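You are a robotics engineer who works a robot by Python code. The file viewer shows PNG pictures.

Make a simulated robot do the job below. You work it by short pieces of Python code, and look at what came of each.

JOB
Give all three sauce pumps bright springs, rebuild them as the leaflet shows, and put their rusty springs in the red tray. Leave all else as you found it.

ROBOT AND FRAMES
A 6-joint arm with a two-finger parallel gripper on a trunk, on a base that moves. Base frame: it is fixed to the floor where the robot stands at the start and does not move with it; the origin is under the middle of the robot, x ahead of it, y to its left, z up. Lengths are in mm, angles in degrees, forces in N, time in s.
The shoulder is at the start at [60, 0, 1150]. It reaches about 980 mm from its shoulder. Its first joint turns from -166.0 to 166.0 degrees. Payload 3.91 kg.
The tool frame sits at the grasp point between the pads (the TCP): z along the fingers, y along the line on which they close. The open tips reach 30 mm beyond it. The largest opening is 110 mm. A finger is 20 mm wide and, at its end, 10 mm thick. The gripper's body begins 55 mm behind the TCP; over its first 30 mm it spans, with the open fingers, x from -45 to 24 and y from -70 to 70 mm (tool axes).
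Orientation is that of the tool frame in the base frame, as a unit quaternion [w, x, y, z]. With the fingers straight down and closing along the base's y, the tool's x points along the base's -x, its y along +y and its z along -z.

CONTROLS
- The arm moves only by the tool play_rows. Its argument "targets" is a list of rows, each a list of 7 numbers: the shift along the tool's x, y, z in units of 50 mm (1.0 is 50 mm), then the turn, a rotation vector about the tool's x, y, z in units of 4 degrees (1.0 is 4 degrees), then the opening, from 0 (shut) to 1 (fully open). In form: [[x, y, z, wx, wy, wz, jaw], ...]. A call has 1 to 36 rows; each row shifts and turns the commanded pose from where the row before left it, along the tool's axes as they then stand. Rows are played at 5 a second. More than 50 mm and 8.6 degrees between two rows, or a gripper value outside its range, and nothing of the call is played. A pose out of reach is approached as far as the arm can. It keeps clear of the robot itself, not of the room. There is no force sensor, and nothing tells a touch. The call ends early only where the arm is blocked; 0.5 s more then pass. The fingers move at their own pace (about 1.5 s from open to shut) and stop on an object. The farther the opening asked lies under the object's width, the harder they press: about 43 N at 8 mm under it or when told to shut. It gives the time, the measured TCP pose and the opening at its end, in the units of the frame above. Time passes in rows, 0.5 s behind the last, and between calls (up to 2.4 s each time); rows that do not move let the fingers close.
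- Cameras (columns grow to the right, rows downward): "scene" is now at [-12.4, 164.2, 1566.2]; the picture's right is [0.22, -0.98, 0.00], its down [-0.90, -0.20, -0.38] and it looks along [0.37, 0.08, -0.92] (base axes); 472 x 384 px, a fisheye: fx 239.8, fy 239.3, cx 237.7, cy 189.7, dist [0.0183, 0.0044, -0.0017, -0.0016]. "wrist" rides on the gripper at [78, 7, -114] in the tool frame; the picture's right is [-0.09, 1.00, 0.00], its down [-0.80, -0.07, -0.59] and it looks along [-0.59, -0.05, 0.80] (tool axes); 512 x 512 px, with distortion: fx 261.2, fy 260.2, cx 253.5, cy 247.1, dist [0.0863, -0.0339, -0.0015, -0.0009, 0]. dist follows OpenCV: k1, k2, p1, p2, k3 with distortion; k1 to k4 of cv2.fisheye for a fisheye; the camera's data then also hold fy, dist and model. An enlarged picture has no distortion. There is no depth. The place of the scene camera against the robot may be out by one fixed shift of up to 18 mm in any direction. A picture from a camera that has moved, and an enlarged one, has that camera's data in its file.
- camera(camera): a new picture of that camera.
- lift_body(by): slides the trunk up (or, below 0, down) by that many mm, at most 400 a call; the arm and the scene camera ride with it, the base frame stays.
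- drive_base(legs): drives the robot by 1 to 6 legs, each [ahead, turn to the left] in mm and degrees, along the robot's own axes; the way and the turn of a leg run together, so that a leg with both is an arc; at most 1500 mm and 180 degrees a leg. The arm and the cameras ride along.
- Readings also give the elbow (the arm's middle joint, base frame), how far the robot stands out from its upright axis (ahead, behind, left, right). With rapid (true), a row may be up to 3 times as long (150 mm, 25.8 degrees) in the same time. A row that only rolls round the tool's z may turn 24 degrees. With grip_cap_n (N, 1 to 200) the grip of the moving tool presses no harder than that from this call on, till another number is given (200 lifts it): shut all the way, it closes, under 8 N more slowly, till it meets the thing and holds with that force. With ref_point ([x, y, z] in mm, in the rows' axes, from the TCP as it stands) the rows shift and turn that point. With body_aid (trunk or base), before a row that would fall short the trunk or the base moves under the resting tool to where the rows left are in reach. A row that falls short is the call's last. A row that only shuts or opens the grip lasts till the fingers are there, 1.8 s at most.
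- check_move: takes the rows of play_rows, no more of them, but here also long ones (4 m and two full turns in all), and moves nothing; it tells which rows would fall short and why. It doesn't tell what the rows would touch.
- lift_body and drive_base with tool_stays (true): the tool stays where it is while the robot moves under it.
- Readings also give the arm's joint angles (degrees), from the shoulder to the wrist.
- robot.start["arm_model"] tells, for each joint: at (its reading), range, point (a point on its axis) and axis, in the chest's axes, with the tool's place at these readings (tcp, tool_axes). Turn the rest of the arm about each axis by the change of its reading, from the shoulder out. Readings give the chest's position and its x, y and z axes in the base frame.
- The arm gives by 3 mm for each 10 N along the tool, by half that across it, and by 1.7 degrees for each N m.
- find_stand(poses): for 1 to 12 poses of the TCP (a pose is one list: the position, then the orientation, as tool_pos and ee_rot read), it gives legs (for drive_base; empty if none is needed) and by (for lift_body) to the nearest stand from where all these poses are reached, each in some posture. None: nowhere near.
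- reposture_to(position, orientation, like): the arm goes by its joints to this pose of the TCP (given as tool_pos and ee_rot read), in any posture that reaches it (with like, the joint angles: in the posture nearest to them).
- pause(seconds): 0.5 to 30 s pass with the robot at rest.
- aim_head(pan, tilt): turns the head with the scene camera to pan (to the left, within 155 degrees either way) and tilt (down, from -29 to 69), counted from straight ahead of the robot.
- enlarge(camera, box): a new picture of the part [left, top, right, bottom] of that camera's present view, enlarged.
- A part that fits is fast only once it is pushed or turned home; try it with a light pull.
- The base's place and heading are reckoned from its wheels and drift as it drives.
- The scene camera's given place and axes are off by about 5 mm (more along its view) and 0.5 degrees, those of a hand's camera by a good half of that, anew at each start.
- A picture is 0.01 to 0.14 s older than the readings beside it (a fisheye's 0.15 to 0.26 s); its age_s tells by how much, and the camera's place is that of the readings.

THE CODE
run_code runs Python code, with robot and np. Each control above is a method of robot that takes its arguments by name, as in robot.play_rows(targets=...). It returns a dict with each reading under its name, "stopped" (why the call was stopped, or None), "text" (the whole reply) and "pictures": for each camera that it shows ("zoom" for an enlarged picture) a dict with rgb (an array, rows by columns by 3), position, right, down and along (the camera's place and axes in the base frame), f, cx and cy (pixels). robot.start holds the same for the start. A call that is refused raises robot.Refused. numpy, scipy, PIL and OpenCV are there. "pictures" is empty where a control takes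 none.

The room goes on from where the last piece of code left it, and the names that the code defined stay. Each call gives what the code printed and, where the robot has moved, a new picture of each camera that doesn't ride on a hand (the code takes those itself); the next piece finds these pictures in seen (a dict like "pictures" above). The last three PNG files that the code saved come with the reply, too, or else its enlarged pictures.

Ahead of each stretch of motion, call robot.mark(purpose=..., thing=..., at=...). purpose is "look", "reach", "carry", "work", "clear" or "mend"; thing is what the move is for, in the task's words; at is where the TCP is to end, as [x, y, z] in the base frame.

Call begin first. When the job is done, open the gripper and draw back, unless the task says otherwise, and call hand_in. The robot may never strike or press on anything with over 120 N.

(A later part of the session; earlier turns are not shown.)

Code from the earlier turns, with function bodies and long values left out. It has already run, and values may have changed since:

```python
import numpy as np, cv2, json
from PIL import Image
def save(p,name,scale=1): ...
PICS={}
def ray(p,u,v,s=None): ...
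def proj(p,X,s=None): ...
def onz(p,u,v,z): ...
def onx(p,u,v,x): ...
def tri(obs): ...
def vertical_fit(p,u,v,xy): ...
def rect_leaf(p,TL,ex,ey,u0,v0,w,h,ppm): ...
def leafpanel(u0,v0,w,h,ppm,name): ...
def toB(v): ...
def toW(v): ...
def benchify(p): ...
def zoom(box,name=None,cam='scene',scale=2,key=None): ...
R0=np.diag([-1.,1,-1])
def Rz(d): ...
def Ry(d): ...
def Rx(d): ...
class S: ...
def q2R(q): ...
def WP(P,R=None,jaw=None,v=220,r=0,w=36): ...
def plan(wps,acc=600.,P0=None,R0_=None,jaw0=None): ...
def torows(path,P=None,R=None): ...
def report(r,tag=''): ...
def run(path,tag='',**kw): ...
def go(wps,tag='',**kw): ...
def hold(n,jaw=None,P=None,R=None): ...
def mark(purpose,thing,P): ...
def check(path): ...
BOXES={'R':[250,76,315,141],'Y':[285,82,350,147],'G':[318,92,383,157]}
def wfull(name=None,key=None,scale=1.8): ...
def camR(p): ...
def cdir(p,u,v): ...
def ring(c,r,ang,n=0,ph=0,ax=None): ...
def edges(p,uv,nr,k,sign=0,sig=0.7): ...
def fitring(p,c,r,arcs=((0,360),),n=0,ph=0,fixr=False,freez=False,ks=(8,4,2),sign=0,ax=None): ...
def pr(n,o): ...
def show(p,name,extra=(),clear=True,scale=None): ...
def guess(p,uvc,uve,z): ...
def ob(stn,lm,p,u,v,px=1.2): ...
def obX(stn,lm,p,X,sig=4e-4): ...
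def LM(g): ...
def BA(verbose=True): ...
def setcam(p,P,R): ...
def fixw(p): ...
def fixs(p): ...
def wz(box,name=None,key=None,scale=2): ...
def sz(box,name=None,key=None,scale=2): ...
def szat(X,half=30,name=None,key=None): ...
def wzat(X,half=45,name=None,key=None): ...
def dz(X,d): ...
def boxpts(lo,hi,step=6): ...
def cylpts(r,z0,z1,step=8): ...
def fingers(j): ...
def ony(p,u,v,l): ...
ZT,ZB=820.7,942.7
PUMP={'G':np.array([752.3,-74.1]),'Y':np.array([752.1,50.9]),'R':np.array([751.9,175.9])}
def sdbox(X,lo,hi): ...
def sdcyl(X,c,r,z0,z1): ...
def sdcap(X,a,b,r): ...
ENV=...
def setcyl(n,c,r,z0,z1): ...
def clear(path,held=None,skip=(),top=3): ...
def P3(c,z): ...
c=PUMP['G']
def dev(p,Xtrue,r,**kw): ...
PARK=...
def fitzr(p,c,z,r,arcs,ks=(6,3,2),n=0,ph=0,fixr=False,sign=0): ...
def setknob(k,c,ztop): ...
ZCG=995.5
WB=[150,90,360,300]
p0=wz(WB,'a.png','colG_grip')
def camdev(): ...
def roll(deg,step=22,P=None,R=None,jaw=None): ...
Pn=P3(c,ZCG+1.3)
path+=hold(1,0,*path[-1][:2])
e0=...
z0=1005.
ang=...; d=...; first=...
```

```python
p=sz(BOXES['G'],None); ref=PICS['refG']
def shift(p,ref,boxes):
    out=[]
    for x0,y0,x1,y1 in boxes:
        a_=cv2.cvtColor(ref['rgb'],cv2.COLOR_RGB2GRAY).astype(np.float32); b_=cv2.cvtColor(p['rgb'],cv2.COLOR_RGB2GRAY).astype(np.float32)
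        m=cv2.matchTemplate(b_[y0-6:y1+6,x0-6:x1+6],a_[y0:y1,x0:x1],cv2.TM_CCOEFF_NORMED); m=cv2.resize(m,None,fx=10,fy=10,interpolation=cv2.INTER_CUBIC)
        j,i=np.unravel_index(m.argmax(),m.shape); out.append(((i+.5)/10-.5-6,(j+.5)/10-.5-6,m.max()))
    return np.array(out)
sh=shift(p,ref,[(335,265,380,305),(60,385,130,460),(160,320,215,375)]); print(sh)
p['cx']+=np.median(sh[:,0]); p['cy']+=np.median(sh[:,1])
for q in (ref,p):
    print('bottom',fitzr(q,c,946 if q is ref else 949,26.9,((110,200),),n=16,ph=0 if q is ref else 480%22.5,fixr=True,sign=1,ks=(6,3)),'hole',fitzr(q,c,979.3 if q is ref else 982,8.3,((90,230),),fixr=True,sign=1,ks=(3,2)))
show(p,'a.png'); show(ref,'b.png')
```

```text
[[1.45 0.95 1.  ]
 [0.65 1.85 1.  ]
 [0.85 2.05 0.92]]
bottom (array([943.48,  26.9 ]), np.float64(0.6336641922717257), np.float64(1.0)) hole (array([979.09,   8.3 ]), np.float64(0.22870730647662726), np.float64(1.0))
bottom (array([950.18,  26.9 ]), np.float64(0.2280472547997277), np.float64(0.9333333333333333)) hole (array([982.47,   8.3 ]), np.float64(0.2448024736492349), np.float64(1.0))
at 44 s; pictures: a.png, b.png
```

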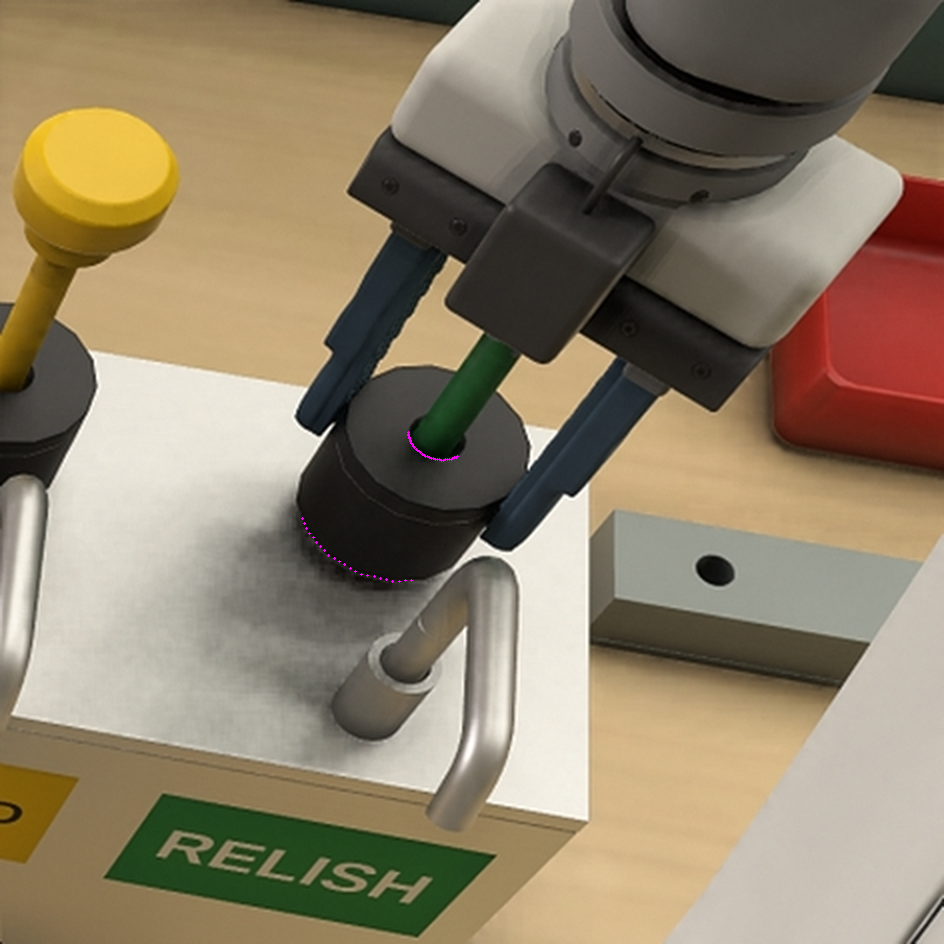

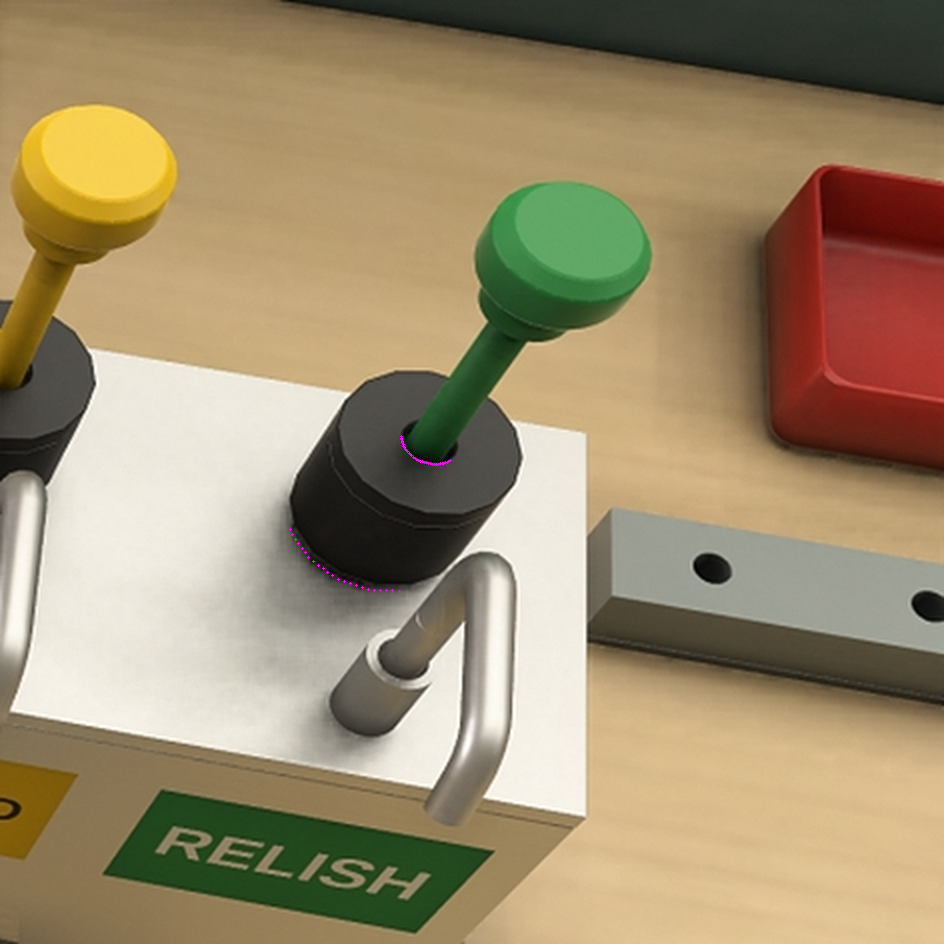

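```python
Pn=P3(c,ZCG+3.4)
mark('work','collar of the relish pump',Pn)
path=[(Pn,S.R,0)]+hold(1,66,Pn)+roll(-315,P=Pn,jaw=66); path+=hold(1,0,*path[-1][:2])
run(path,'regrip'); print(camdev())
z0=ZCG+3.4+6.5; first=[(P3(c,z0),S.R,0)]
for stp_ in (90,45,45,45,45,45):
    run(first+roll(stp_,P=P3(c,z0)),'t'); first=[]; ang+=stp_; d=camdev(); print(ang,d)
    if d[2]+S.Pm[2]-z0>-3.2: break
p1=wz(WB,'b.png')
```

```text
regrip t=49.4 cmd=[752.3 -74.1 998.9] err=[-0.93  0.28 -0.8 ] rot=[ 0.11  0.03 -0.15] grip=51.6 J=[11.0, 31.7, 0.0, 109.8, 0.0, 38.4, 150.6] chestz=1150.9 stopped=None
[-0.48 -1.76  2.5 ]
t t=51.2 cmd=[ 752.3  -74.1 1005.4] err=[ 1.87 -0.79 -5.8 ] rot=[-0.2   0.12  0.27] grip=51.8 J=[10.9, 31.6, 0.0, 109.8, -0.3, 38.6, 60.4] chestz=1149.9 stopped=None
570 [ 1.39 -1.65 -4.4 ]
t t=52.3 cmd=[ 752.3  -74.1 1005.4] err=[ 2.3  -0.31 -5.5 ] rot=[-0.03 -0.23  0.28] grip=51.8 J=[10.9, 31.4, 0.0, 109.9, -0.2, 38.4, 15.4] chestz=1149.9 stopped=None
615 [ 1.34  0.04 -4.7 ]
t t=53.4 cmd=[ 752.3  -74.1 1005.4] err=[ 2.39  1.02 -4.8 ] rot=[ 0.06 -0.22 -0.03] grip=51.8 J=[10.9, 31.5, 0.0, 109.8, 0.1, 38.5, -29.6] chestz=1149.9 stopped=None
660 [ 1.2   1.32 -5.1 ]
t t=54.5 cmd=[ 752.3  -74.1 1005.4] err=[ 1.82  1.43 -5.  ] rot=[ 0.23 -0.12 -0.04] grip=51.8 J=[10.9, 31.4, 0.0, 109.8, 0.3, 38.6, -74.8] chestz=1149.9 stopped=None
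705 [-0.13  1.53 -3.8 ]
t t=55.6 cmd=[ 752.3  -74.1 1005.4] err=[ 0.55  0.52 -4.6 ] rot=[ 0.22  0.14 -0.31] grip=51.8 J=[11.0, 31.4, 0.0, 109.8, 0.4, 38.9, -119.6] chestz=1149.9 stopped=None
750 [-2.12  0.16 -3.6 ]
t t=56.7 cmd=[ 752.3  -74.1 1005.4] err=[ 0.12  0.05 -4.3 ] rot=[ 0.15  0.21 -0.3 ] grip=51.8 J=[11.0, 31.5, 0.0, 109.7, 0.2, 39.1, -164.4] chestz=1149.9 stopped=None
795 [-1.48 -1.33 -3.8 ]
at 57 s; pictures: scene, b.png
```

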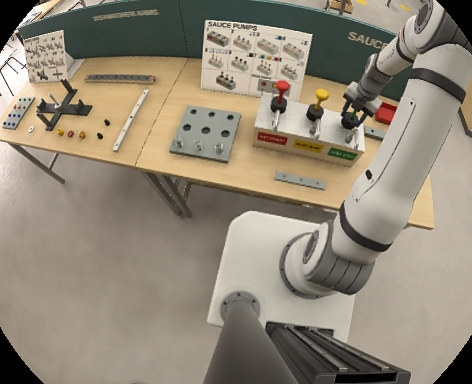

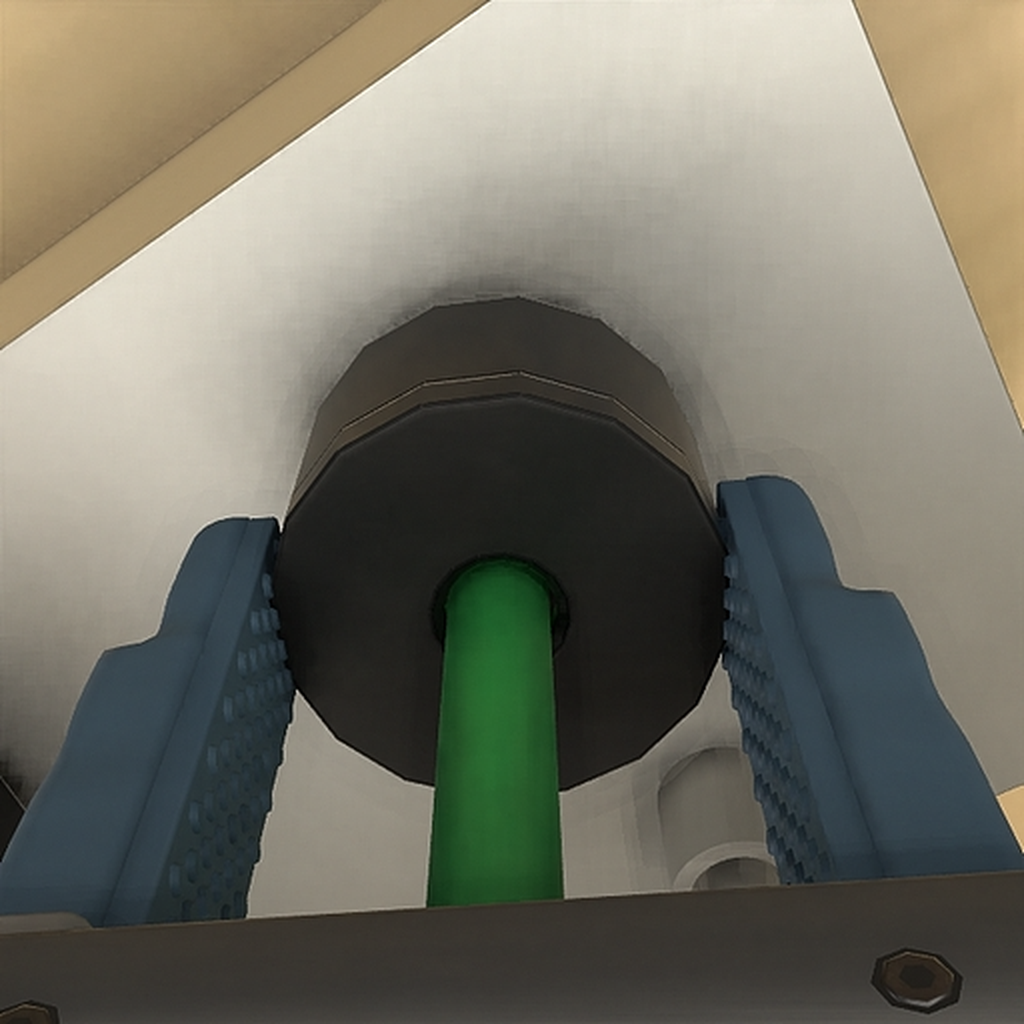

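```python
Pn=P3(c,ZCG+5.5)
mark('work','collar of the relish pump',Pn)
path=[(Pn,S.R,0)]+hold(1,66,Pn)+roll(-315,P=Pn,jaw=66); path+=hold(1,0,*path[-1][:2])
run(path,'regrip'); print(camdev())
z0=ZCG+5.5+6.5; first=[(P3(c,z0),S.R,0)]
for stp_ in (45,45,45,45,45,45,45):
    run(first+roll(stp_,P=P3(c,z0)),'t'); first=[]; ang+=stp_; d=camdev(); print(ang,d)
    if d[2]+S.Pm[2]-z0>-3.2: break
p1=wz(WB,'b.png'); szat(P3(c,990),30,'c.png')
```

```text
regrip t=61.8 cmd=[ 752.3  -74.1 1001. ] err=[1.54 0.68 1.2 ] rot=[ 0.11  0.03 -0.03] grip=52.8 J=[11.0, 31.5, 0.0, 109.6, 0.1, 39.1, 150.4] chestz=1150.1 stopped=None
[ 0.24 -3.06  2.9 ]
t t=63.2 cmd=[ 752.3  -74.1 1007.5] err=[ 1.88  0.43 -5.  ] rot=[ 0.02  0.16 -0.04] grip=52.8 J=[11.0, 31.2, 0.0, 109.7, -0.1, 39.0, 105.5] chestz=1149.3 stopped=None
840 [ 0.67 -2.7  -2.5 ]
t t=64.3 cmd=[ 752.3  -74.1 1007.5] err=[ 0.55 -0.09 -4.1 ] rot=[-0.2   0.12  0.11] grip=52.8 J=[10.9, 31.2, 0.0, 109.7, -0.2, 39.0, 60.6] chestz=1149.3 stopped=None
885 [ 0.54 -0.77 -3.3 ]
t t=65.4 cmd=[ 752.3  -74.1 1007.5] err=[ 0.89  0.27 -3.8 ] rot=[-0.02 -0.11 -0.08] grip=52.8 J=[10.9, 31.2, 0.0, 109.7, -0.1, 38.9, 15.6] chestz=1149.3 stopped=None
930 [ 2.26 -0.01 -3.2 ]
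t t=66.6 cmd=[ 752.3  -74.1 1007.5] err=[ 0.78  0.35 -4.1 ] rot=[ 0.06 -0.22  0.21] grip=52.8 J=[11.0, 31.1, 0.0, 109.8, 0.1, 38.9, -29.8] chestz=1149.3 stopped=None
975 [ 0.33  0.47 -2.4 ]
t t=67.7 cmd=[ 752.3  -74.1 1007.5] err=[ 0.53  0.62 -3.8 ] rot=[ 0.14 -0.18 -0.14] grip=52.8 J=[11.0, 31.2, 0.0, 109.7, 0.3, 39.0, -74.7] chestz=1149.4 stopped=None
1020 [-0.74  0.31 -3.  ]
t t=68.8 cmd=[ 752.3  -74.1 1007.5] err=[ 0.62  1.34 -2.6 ] rot=[ 0.1  -0.06  0.27] grip=52.8 J=[10.9, 31.1, 0.0, 109.7, 0.2, 39.1, -119.9] chestz=1149.3 stopped=None
1065 [-2.22  0.15 -2.2 ]
t t=69.9 cmd=[ 752.3  -74.1 1007.5] err=[ 0.79 -0.96  0.7 ] rot=[ 0.23 -0.03  0.17] grip=52.8 J=[11.1, 30.8, 0.0, 109.5, 0.3, 39.7, -165.1] chestz=1149.9 stopped=None
1110 [-0.24 -2.75  2.7 ]
at 70 s; pictures: scene, b.png, c.png
```

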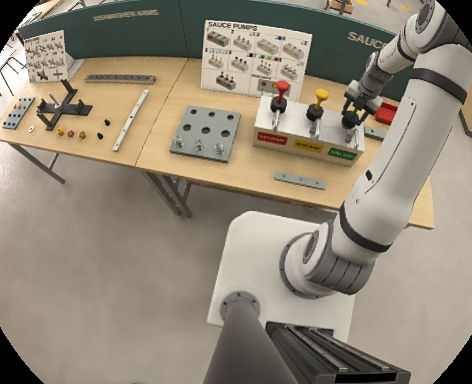

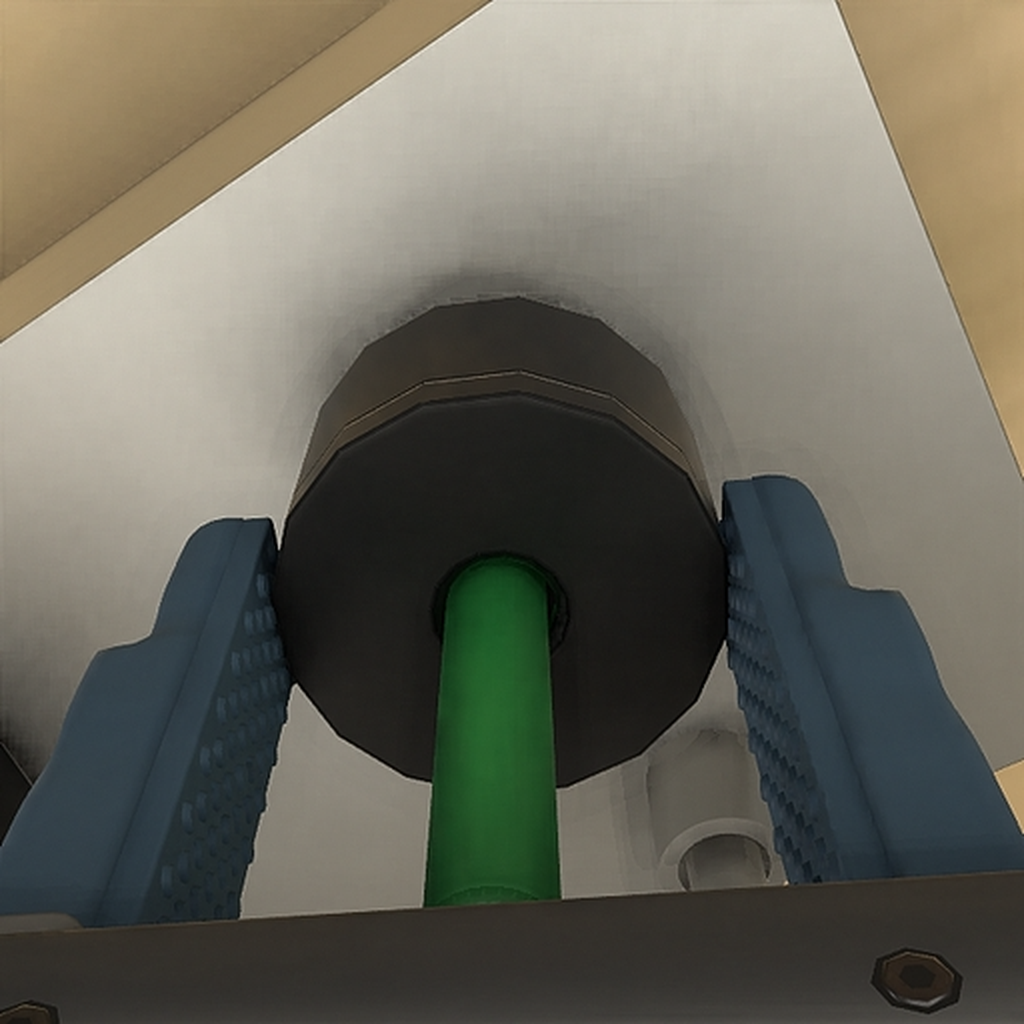

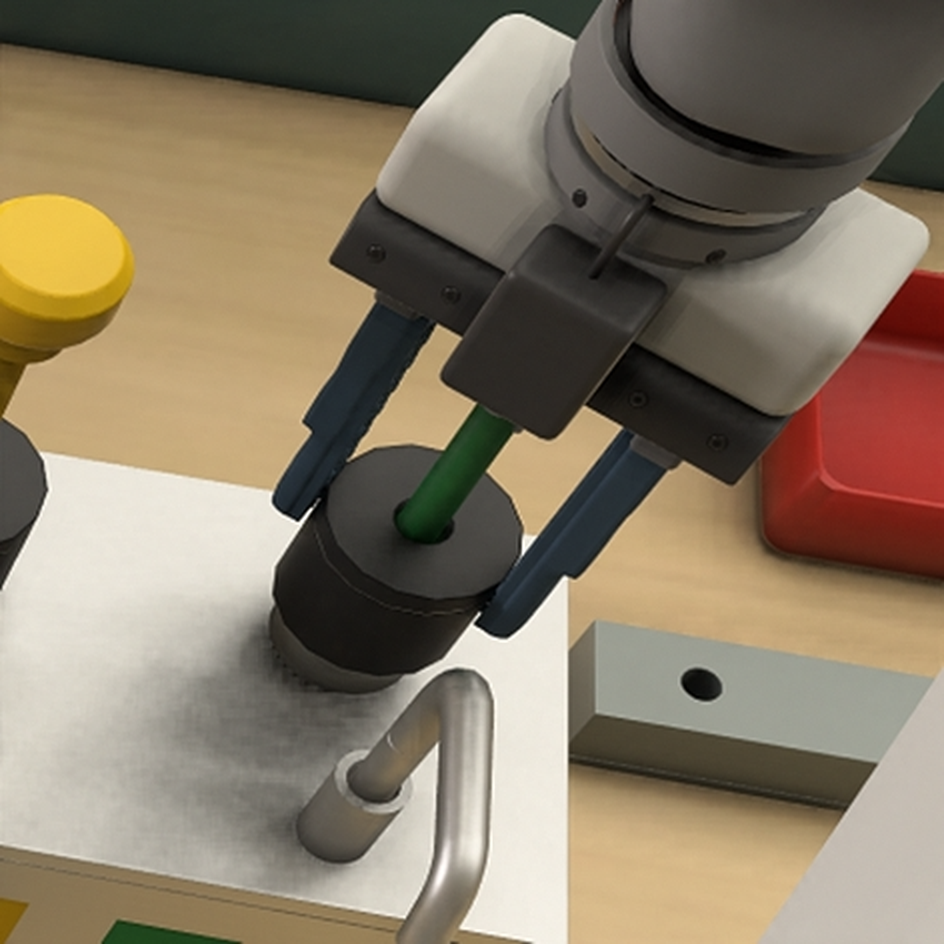

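```python
def toolpic(p):
    """the same picture with the camera in an upright frame that rides with the tool (x=-tool x, z=-tool z, origin TCP)"""
    q=dict(p); q['draw']=[]; q['position']=R0@S.cp; q['right'],q['down'],q['along']=(R0@S.cr).T; return q
def collar_inhand(p,z=-16.5):
    q=toolpic(p); o=fitring(q,[0,0,z],26.81,arcs=((115,245),(-65,-25),(25,65)),n=16,ph=11.25,fixr=True,freez=True,ks=(10,5,2)); pr('collar in hand',o)
    return q,o
for pp in (p0,p1):
    q,o=collar_inhand(pp); print(fitzr(q,o['c'],o['c'][2]-32.5,26.9,((150,210),),n=16,ph=11.25,fixr=True))
    pr('hole',fitring(q,o['c'],8.3,arcs=((80,280),),ks=(4,2),sign=1))
show(q,'a.png')
p=szat(P3(c,990),30); o2=fitring(p,P3(c,992),26.9,n=16,ph=1110%22.5,arcs=((60,300),),ks=(4,2)); pr('',o2); print(fitzr(p,o2['c'],959.5,26.9,((110,230),),n=16,ph=1110%22.5,fixr=True,sign=1)); show(p,'b.png')
```

```text
collar in hand [  1.21  -0.15 -17.27] r=26.81 ph=11.8 med=0.20 ok=0.90
(array([-51.27,  26.9 ]), np.float64(0.3124722775977995), np.float64(1.0))
hole [  0.77  -0.1  -17.27] r=8.16 ph=0.0 med=0.22 ok=1.00
collar in hand [ -0.75  -0.05 -18.39] r=26.81 ph=13.3 med=0.04 ok=1.00
(array([-50.04,  26.9 ]), np.float64(0.25224436961694646), np.float64(1.0))
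hole [ -0.76  -0.16 -18.39] r=8.11 ph=0.0 med=0.24 ok=1.00
 [750.71 -74.36 992.  ] r=26.70 ph=7.8 med=0.18 ok=0.99
(array([959.35,  26.9 ]), np.float64(0.2352955381549605), np.float64(0.9833333333333333))
at 70 s; pictures: a.png, b.png
```

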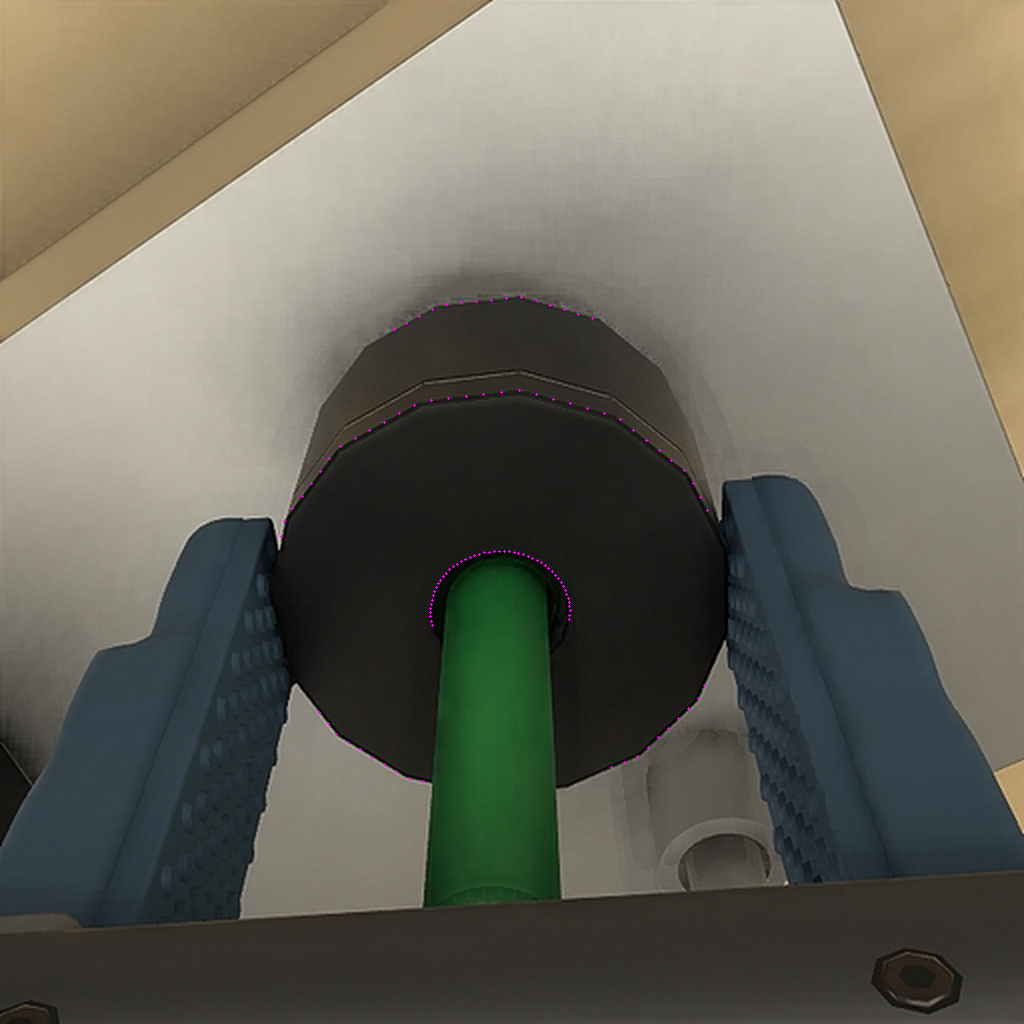

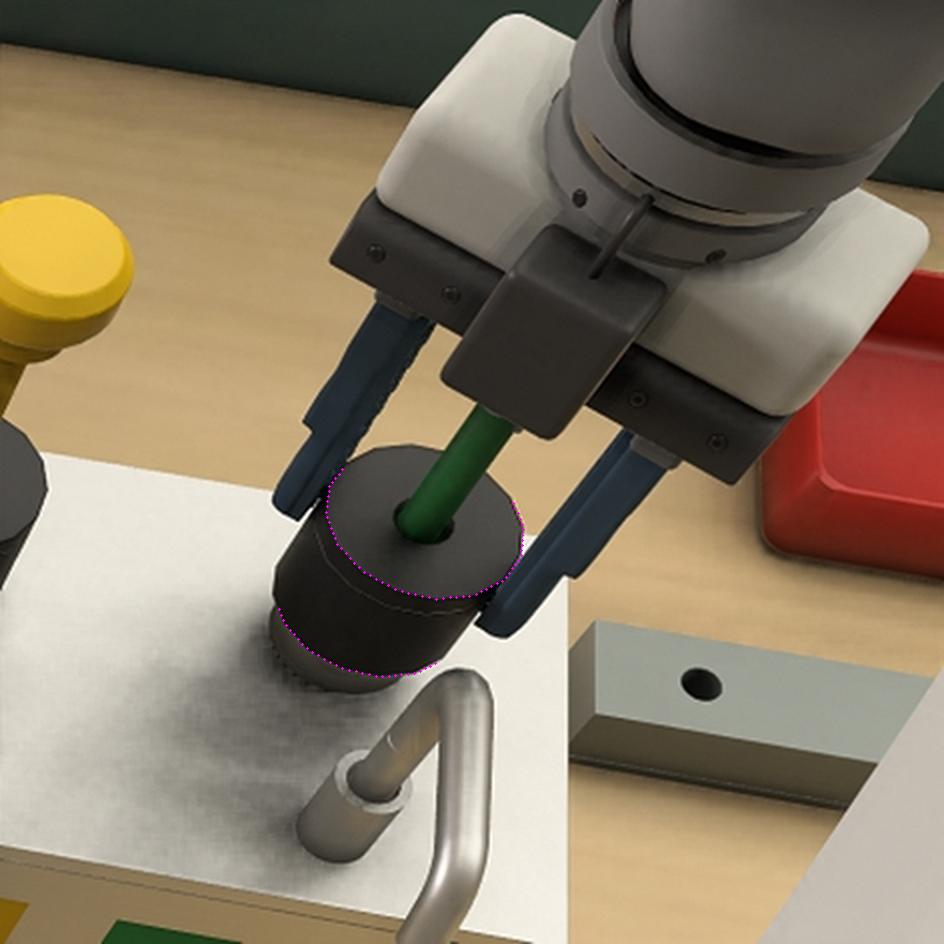

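```python
def yawR(y): return Rz(y)@R0
COLH=cylpts(27,17,50)
del ENV['collarG']
pk=PARK['collarG']; PYAW={}
path=plan([WP(P3(c,1040),yawR(150),v=60,r=10),WP(P3(c,1135),yawR(130),v=140,r=32),WP(P3(pk,1135),yawR(95),r=90),WP(P3(pk,892),yawR(56.25),r=10),WP(P3(pk,ZT+50),v=45)]); clear(path,(COLH,53),skip=[('held','table'),('held','barrelG'),('held','rodG')],top=4)
for P,R,j in path: print(P)
mark('carry','collar of the relish pump',P3(pk,ZT+50))
run(path,'parkColG'); print(camdev()); PYAW['G']=56.25
p=szat(P3(c,980),26,'a.png','s_barrelG')
p1=wz(WB); q,o=collar_inhand(p1)
```

```text
rows 20 clear: [(('fing', 'barrelG'), np.float64(12.6), 0), (('fing', 'table'), np.float64(20.0), 19), (('fing', 'rodG'), np.float64(20.4), 0), (('held', 'box'), np.float64(20.6), 0)]
[ 752.3   -74.1  1019.06]
[ 752.3   -74.1  1030.94]
[ 752.3   -74.1  1042.94]
[ 752.3   -74.1  1067.05]
[ 752.3   -74.1  1094.79]
[ 751.96  -76.18 1120.45]
[ 749.24  -92.68 1134.11]
[ 743.83 -125.6  1135.  ]
[ 738.26 -159.41 1135.  ]
[ 733.2  -190.17 1131.45]
[ 729.35 -213.59 1119.39]
[ 726.59 -230.35 1097.29]
[ 725.16 -239.05 1063.79]
[ 725.  -240.  1021.3]
[ 725.   -240.    977.71]
[ 725.   -240.    934.11]
[ 725.   -240.    900.36]
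[ 725.   -240.    887.78]
[ 725.   -240.    878.86]
[ 725.  -240.   870.7]
parkColG t=74.4 cmd=[ 725.  -240.   870.7] err=[-0.03 -0.48  1.6 ] rot=[0.19 0.12 0.13] grip=52.8 J=[29.4, 48.8, 0.0, 102.9, 0.2, 28.5, -85.7] chestz=1149.9 stopped=None
[-0.6   0.37  2.3 ]
collar in hand [ -0.76  -0.06 -18.37] r=26.81 ph=13.3 med=0.04 ok=0.98
at 74 s; pictures: scene, a.png
```

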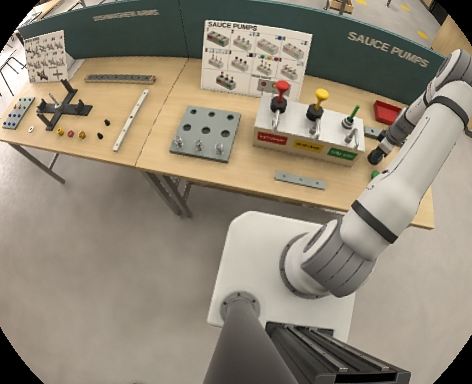

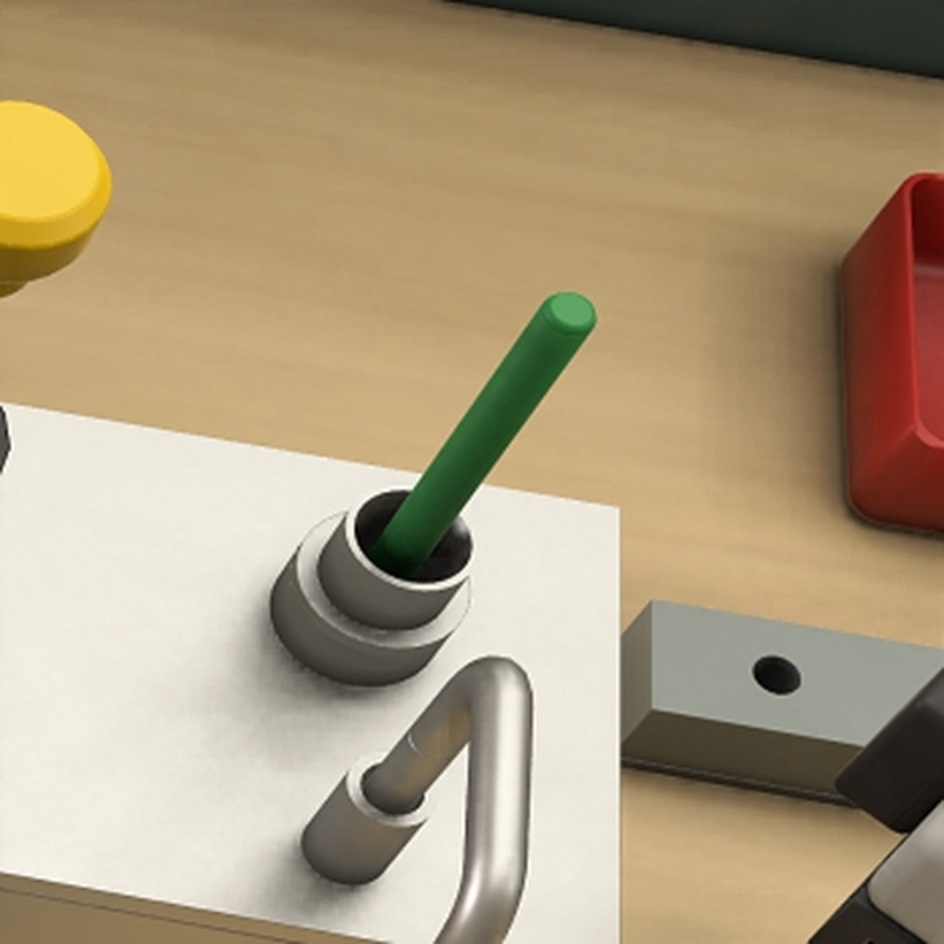

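```python
def regscene(p,ref=None):
    """take out the small sway of the head: match static patches against the reference pictures"""
    outs=[]
    for key in ('refG','refY','refR','s1plate','s1tray'):
        rf=PICS[key]
        # warp the reference into this picture (same camera place, so a plain scale and shift)
        s=p['f']/rf['f']; M=np.array([[s,0,p['cx']-s*rf['cx']],[0,s,p['cy']-s*rf['cy']]],np.float32); n=p['rgb'].shape[0]
        a_=cv2.warpAffine(cv2.cvtColor(rf['rgb'],cv2.COLOR_RGB2GRAY).astype(np.float32),M,(n,n),flags=cv2.INTER_CUBIC,borderValue=-1000)
        b_=cv2.cvtColor(p['rgb'],cv2.COLOR_RGB2GRAY).astype(np.float32)
        for X in STATIC:
            u,v=proj(p,X,1)[0].round().astype(int); h_=16
            if min(u,v)<h_+8 or max(u,v)>n-h_-9: continue
            t=a_[v-h_:v+h_,u-h_:u+h_]
            if t.min()<-20: continue
            m=cv2.matchTemplate(b_[v-h_-6:v+h_+6,u-h_-6:u+h_+6],t,cv2.TM_CCOEFF_NORMED); m=cv2.resize(m,None,fx=10,fy=10,interpolation=cv2.INTER_CUBIC)
            j,i=np.unravel_index(m.argmax(),m.shape)
            if m.max()>0.93: outs.append(((i+.5)/10-.5-6,(j+.5)/10-.5-6))
    if outs:
        d=np.median(outs,0); p['cx']+=d[0]; p['cy']+=d[1]; p['reg']=(d,len(outs))
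    else: p['reg']=None
    return p
STATIC=[S.L[k] for k in ('blkL','blkM','blkR','blkBL','boxBR','boxFR','boxBL','boxFL','plBL','plBR','plFL','plFR','midL','midM','midR','stripL','stripM','stripR')]+[np.array([682.5,l,965.]) for l in (-74,51,176)]+[np.array([622,l,1017.]) for l in (-74,51,176)]
p=regscene(PICS['s_barrelG']); print(p['reg'])
print('top outer',fitzr(p,c,974,15.5,((90,270),),ks=(4,2),sign=-1))
print('top inner',fitzr(p,c,974,13,((90,270),),ks=(4,2),sign=1))
print('flange',fitzr(p,c,958,22,((100,250),),ks=(5,2),sign=-1))
print('neck foot',fitzr(p,c,958,15.5,((100,250),),ks=(5,2),sign=1))
print('boss foot',fitzr(p,c,943,22,((100,250),),ks=(5,2),sign=1))
o=fitring(p,P3(c,974),13,arcs=((20,290),),ks=(4,2),sign=1); pr('',o)
print(onz(p,571,313,1043.5))
show(p,'a.png',scale=2.5)
```

```text
(array([1.25, 1.45]), 10)
top outer (array([971.89,  15.44]), np.float64(0.2606219411625743), np.float64(0.9888888888888889))
top inner (array([972.44,  13.86]), np.float64(0.14655963236725045), np.float64(1.0))
flange (array([956.84,  20.42]), np.float64(0.20891793411695342), np.float64(1.0))
neck foot (array([957.09,  15.72]), np.float64(0.1930995872523273), np.float64(1.0))
boss foot (array([941.96,  20.55]), np.float64(0.2431871780633891), np.float64(0.9866666666666667))
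 [750.91 -73.34 974.  ] r=13.89 ph=0.0 med=0.14 ok=1.00
[ 753.36  -74.7  1043.5 ]
at 74 s; pictures: a.png
```

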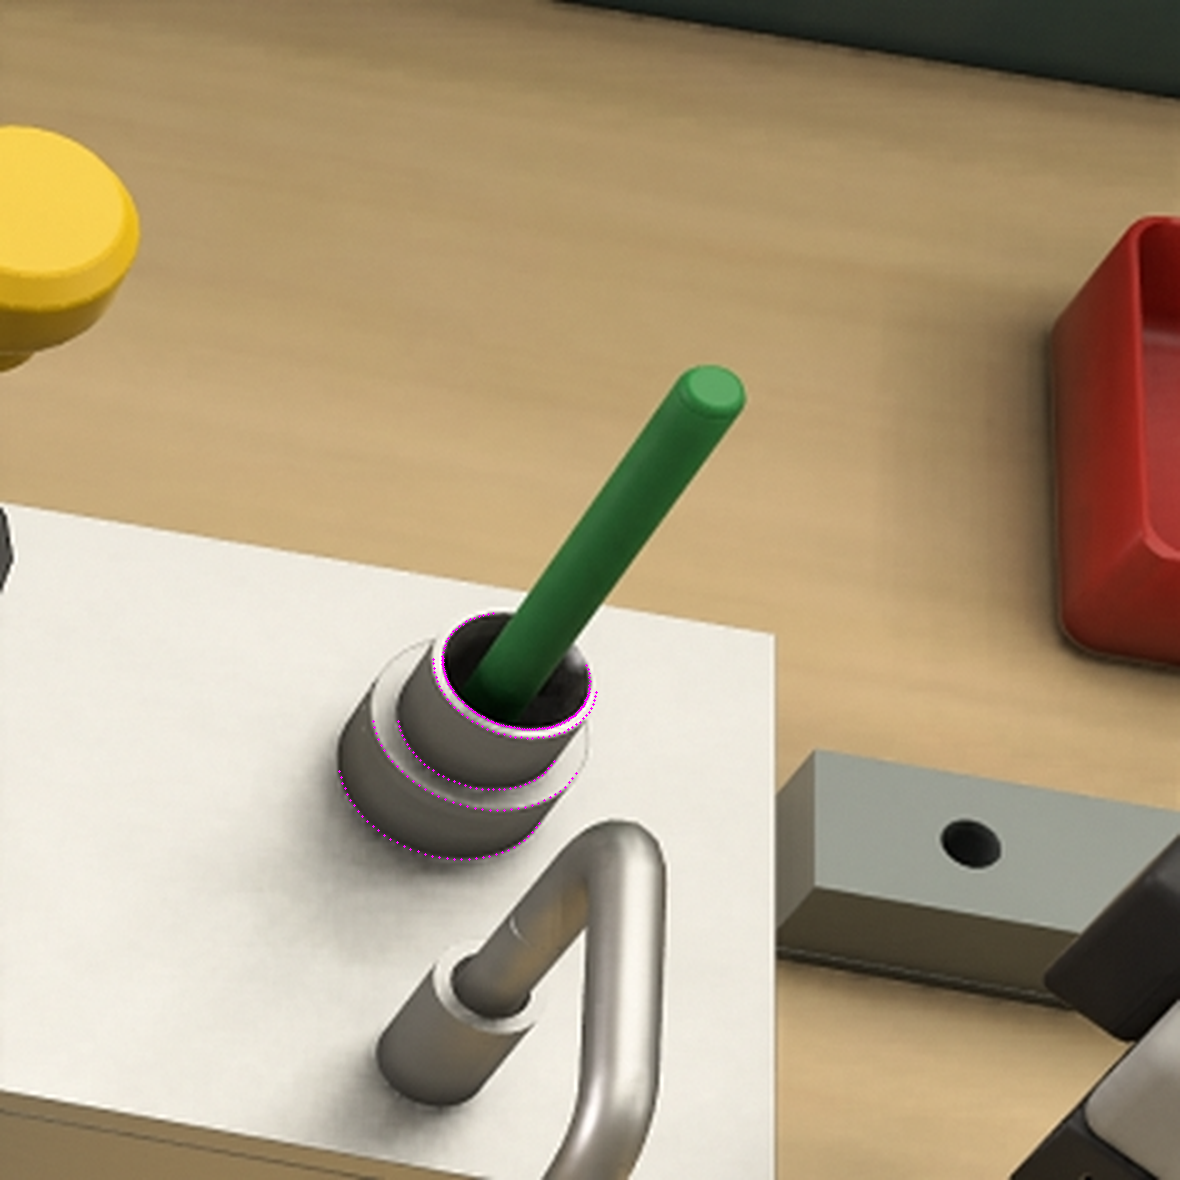

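```python
def setbarrel(k): ENV['barrel'+k]=(lambda X,c=PUMP[k]: np.minimum(sdcyl(X,c,15.7,ZB,972.7),sdcyl(X,c,20.6,ZB,957.5)))
for k in 'GYR': setbarrel(k)
setcyl('collarG',pk,27,ZT,ZT+32.7)
ZPG=1040.
mark('clear','collar of the relish pump',S.P)
run(hold(1,68),'release')
path=plan([WP(P3(pk,905),v=150,r=10),WP(P3(pk,1115),yawR(25),jaw=36,r=100),WP(P3(c,1115),R0,r=40),WP(P3(c,1062),v=140,r=8),WP(P3(c,ZPG),v=80)]); clear(path,top=4)
mark('reach','green plunger',P3(c,ZPG))
run(path,'atRod')
p=wz(WB,'a.png','rodG_open')
```

```text
release t=74.9 cmd=[ 725.  -240.   870.7] err=[ 0.09 -0.57  1.4 ] rot=[0.19 0.12 0.13] grip=68.0 J=[29.4, 48.8, 0.0, 102.9, 0.2, 28.5, -85.7] chestz=1149.9 stopped=None
rows 14 clear: [(('fing', 'collarG'), np.float64(7.1), 0), (('fing', 'rodG'), np.float64(11.9), 11), (('body', 'box'), np.float64(24.6), 0), (('fing', 'knobG'), np.float64(24.9), 0)]
atRod t=78.1 cmd=[ 752.3  -74.1 1040. ] err=[0.42 0.09 0.5 ] rot=[0.11 0.12 0.02] grip=36.0 J=[11.0, 27.6, 0.0, 108.6, 0.1, 43.8, -10.9] chestz=1149.9 stopped=None
at 78 s; pictures: scene, a.png
```

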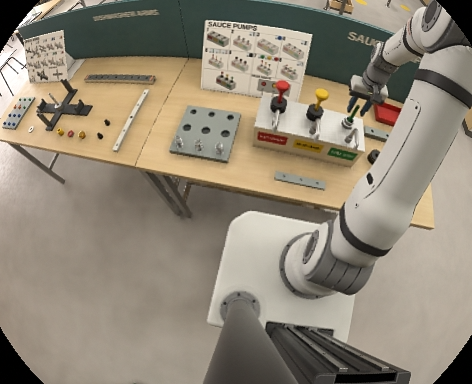

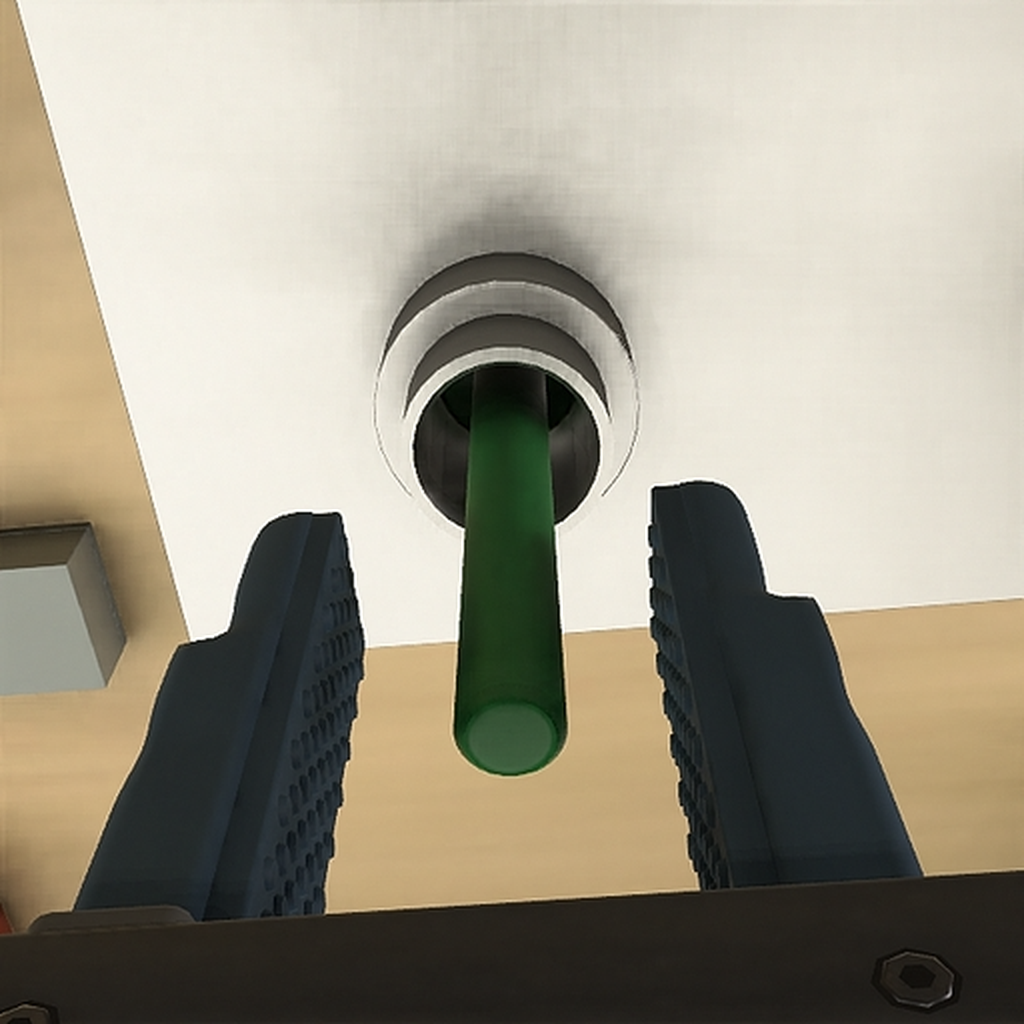

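```python
o=fitring(p,P3(c,972.7),13.85,arcs=((30,150),(210,330)),sign=1,ks=(6,3)); pr('bore',o)
o=fitring(p,P3(c,1043.5),5,ks=(10,5,2)); pr('rodtop',o)
mark('carry','green plunger',P3(c,1120))
path=hold(1,0); path+=plan([WP(P3(c,1120),v=90)],jaw0=0)
run(path,'liftPlunger')
p=wz(WB,'a.png','plG_up'); regscene(szat(P3(c,1040),36,'b.png','s_plG_up'))
```

```text
bore [752.7  -73.66 972.7 ] r=13.77 ph=0.0 med=0.03 ok=1.00
rodtop [ 752.82  -73.21 1043.5 ] r=5.90 ph=0.0 med=0.24 ok=0.85
liftPlunger t=80.8 cmd=[ 752.3  -74.1 1120. ] err=[-0.64 -0.28  3.  ] rot=[0.11 0.12 0.02] grip=10.7 J=[10.9, 21.0, 0.0, 104.3, 0.1, 54.7, -10.8] chestz=1149.8 stopped=None
at 81 s; pictures: scene, a.png, b.png
```

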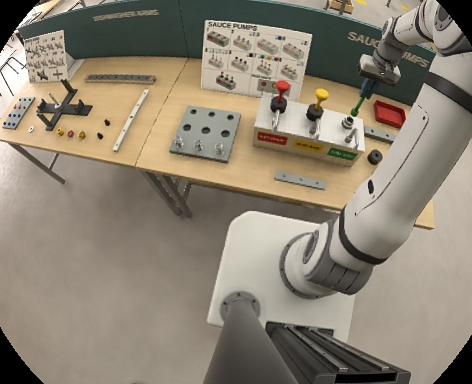

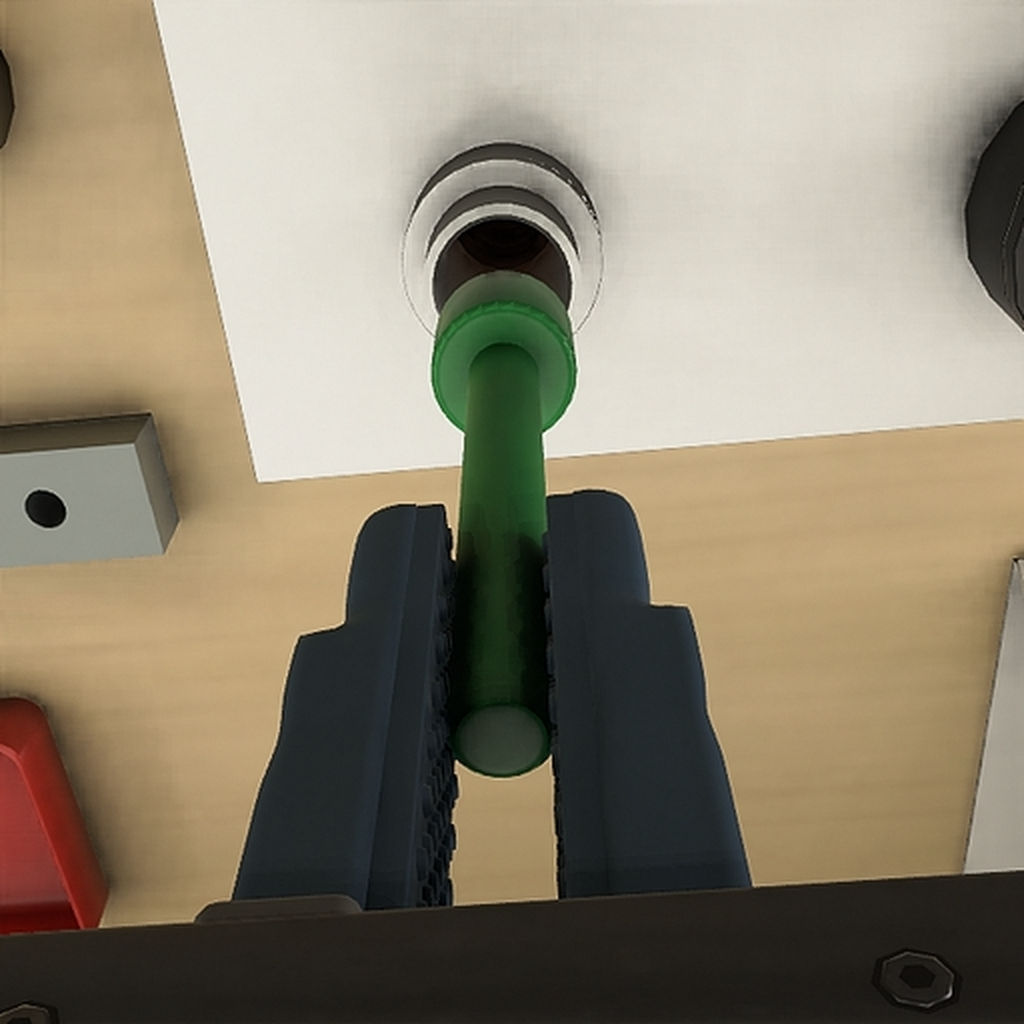

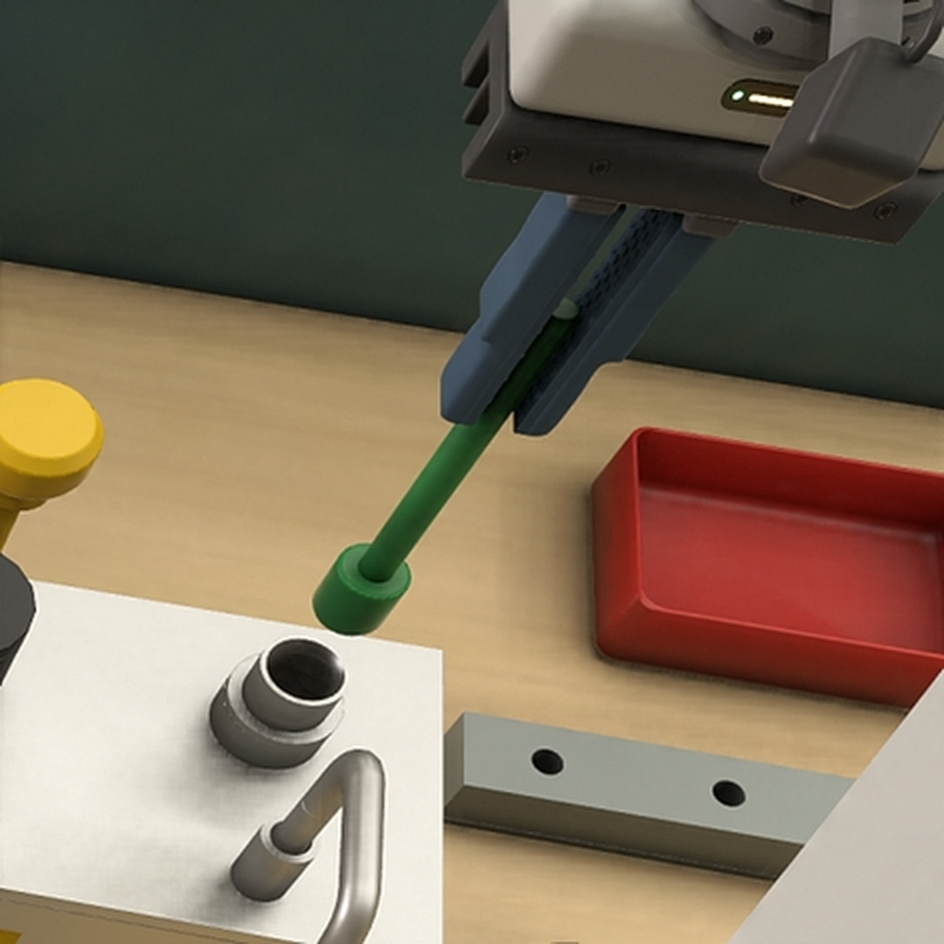

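```python
ps=PICS['s_plG_up']
def cen(p,o): u,v=proj(p,o['c'])[0]; return (p,u,v)
o1=fitring(p,*guess(p,(505,372),(577,368),1022),arcs=((30,330),),ks=(4,2)); pr('w head top',o1)
o2=fitring(ps,*guess(ps,(373,573),(411,578),1022),ks=(3,2)); pr('s head top',o2)
X,e=tri([cen(p,o1),cen(ps,o2)]); print(X,e)
o1=fitring(p,X,12,arcs=((30,330),),ks=(4,2)); pr('w head top',o1)
print('bottom s',fitzr(ps,X,X[2]-18,o1['r'],((100,230),),fixr=True), 'w',fitzr(p,X,X[2]-18,o1['r'],((140,220),),fixr=True))
o=fitring(p,P3(c,972.7),13.77,arcs=((90,270),),sign=1,ks=(6,3),fixr=True); pr('bore',o)
show(p,'a.png'); show(ps,'b.png')
q=wzat(P3(c,965),22,None,'w_intoG'); im=(255*(q['rgb']/255.)**0.45).astype(np.uint8); Image.fromarray(im).resize((1024,1024),Image.LANCZOS).save('c.png')
```

```text
w head top [ 751.83  -74.07 1022.  ] r=12.17 ph=0.0 med=0.17 ok=0.84
s head top [ 751.77  -73.83 1022.  ] r=12.30 ph=0.0 med=0.28 ok=0.93
[ 751.97  -74.   1021.76] [0.1 0.1]
w head top [ 751.9   -74.09 1021.76] r=12.19 ph=0.0 med=0.14 ok=0.84
bottom s (array([1003.9 ,   12.19]), np.float64(0.24507962492099455), np.float64(1.0)) w (array([1005.38,   12.19]), np.float64(0.24686322397706828), np.float64(1.0))
bore [752.32 -74.6  972.7 ] r=13.77 ph=0.0 med=0.04 ok=1.00
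at 81 s; pictures: a.png, b.png, c.png
```

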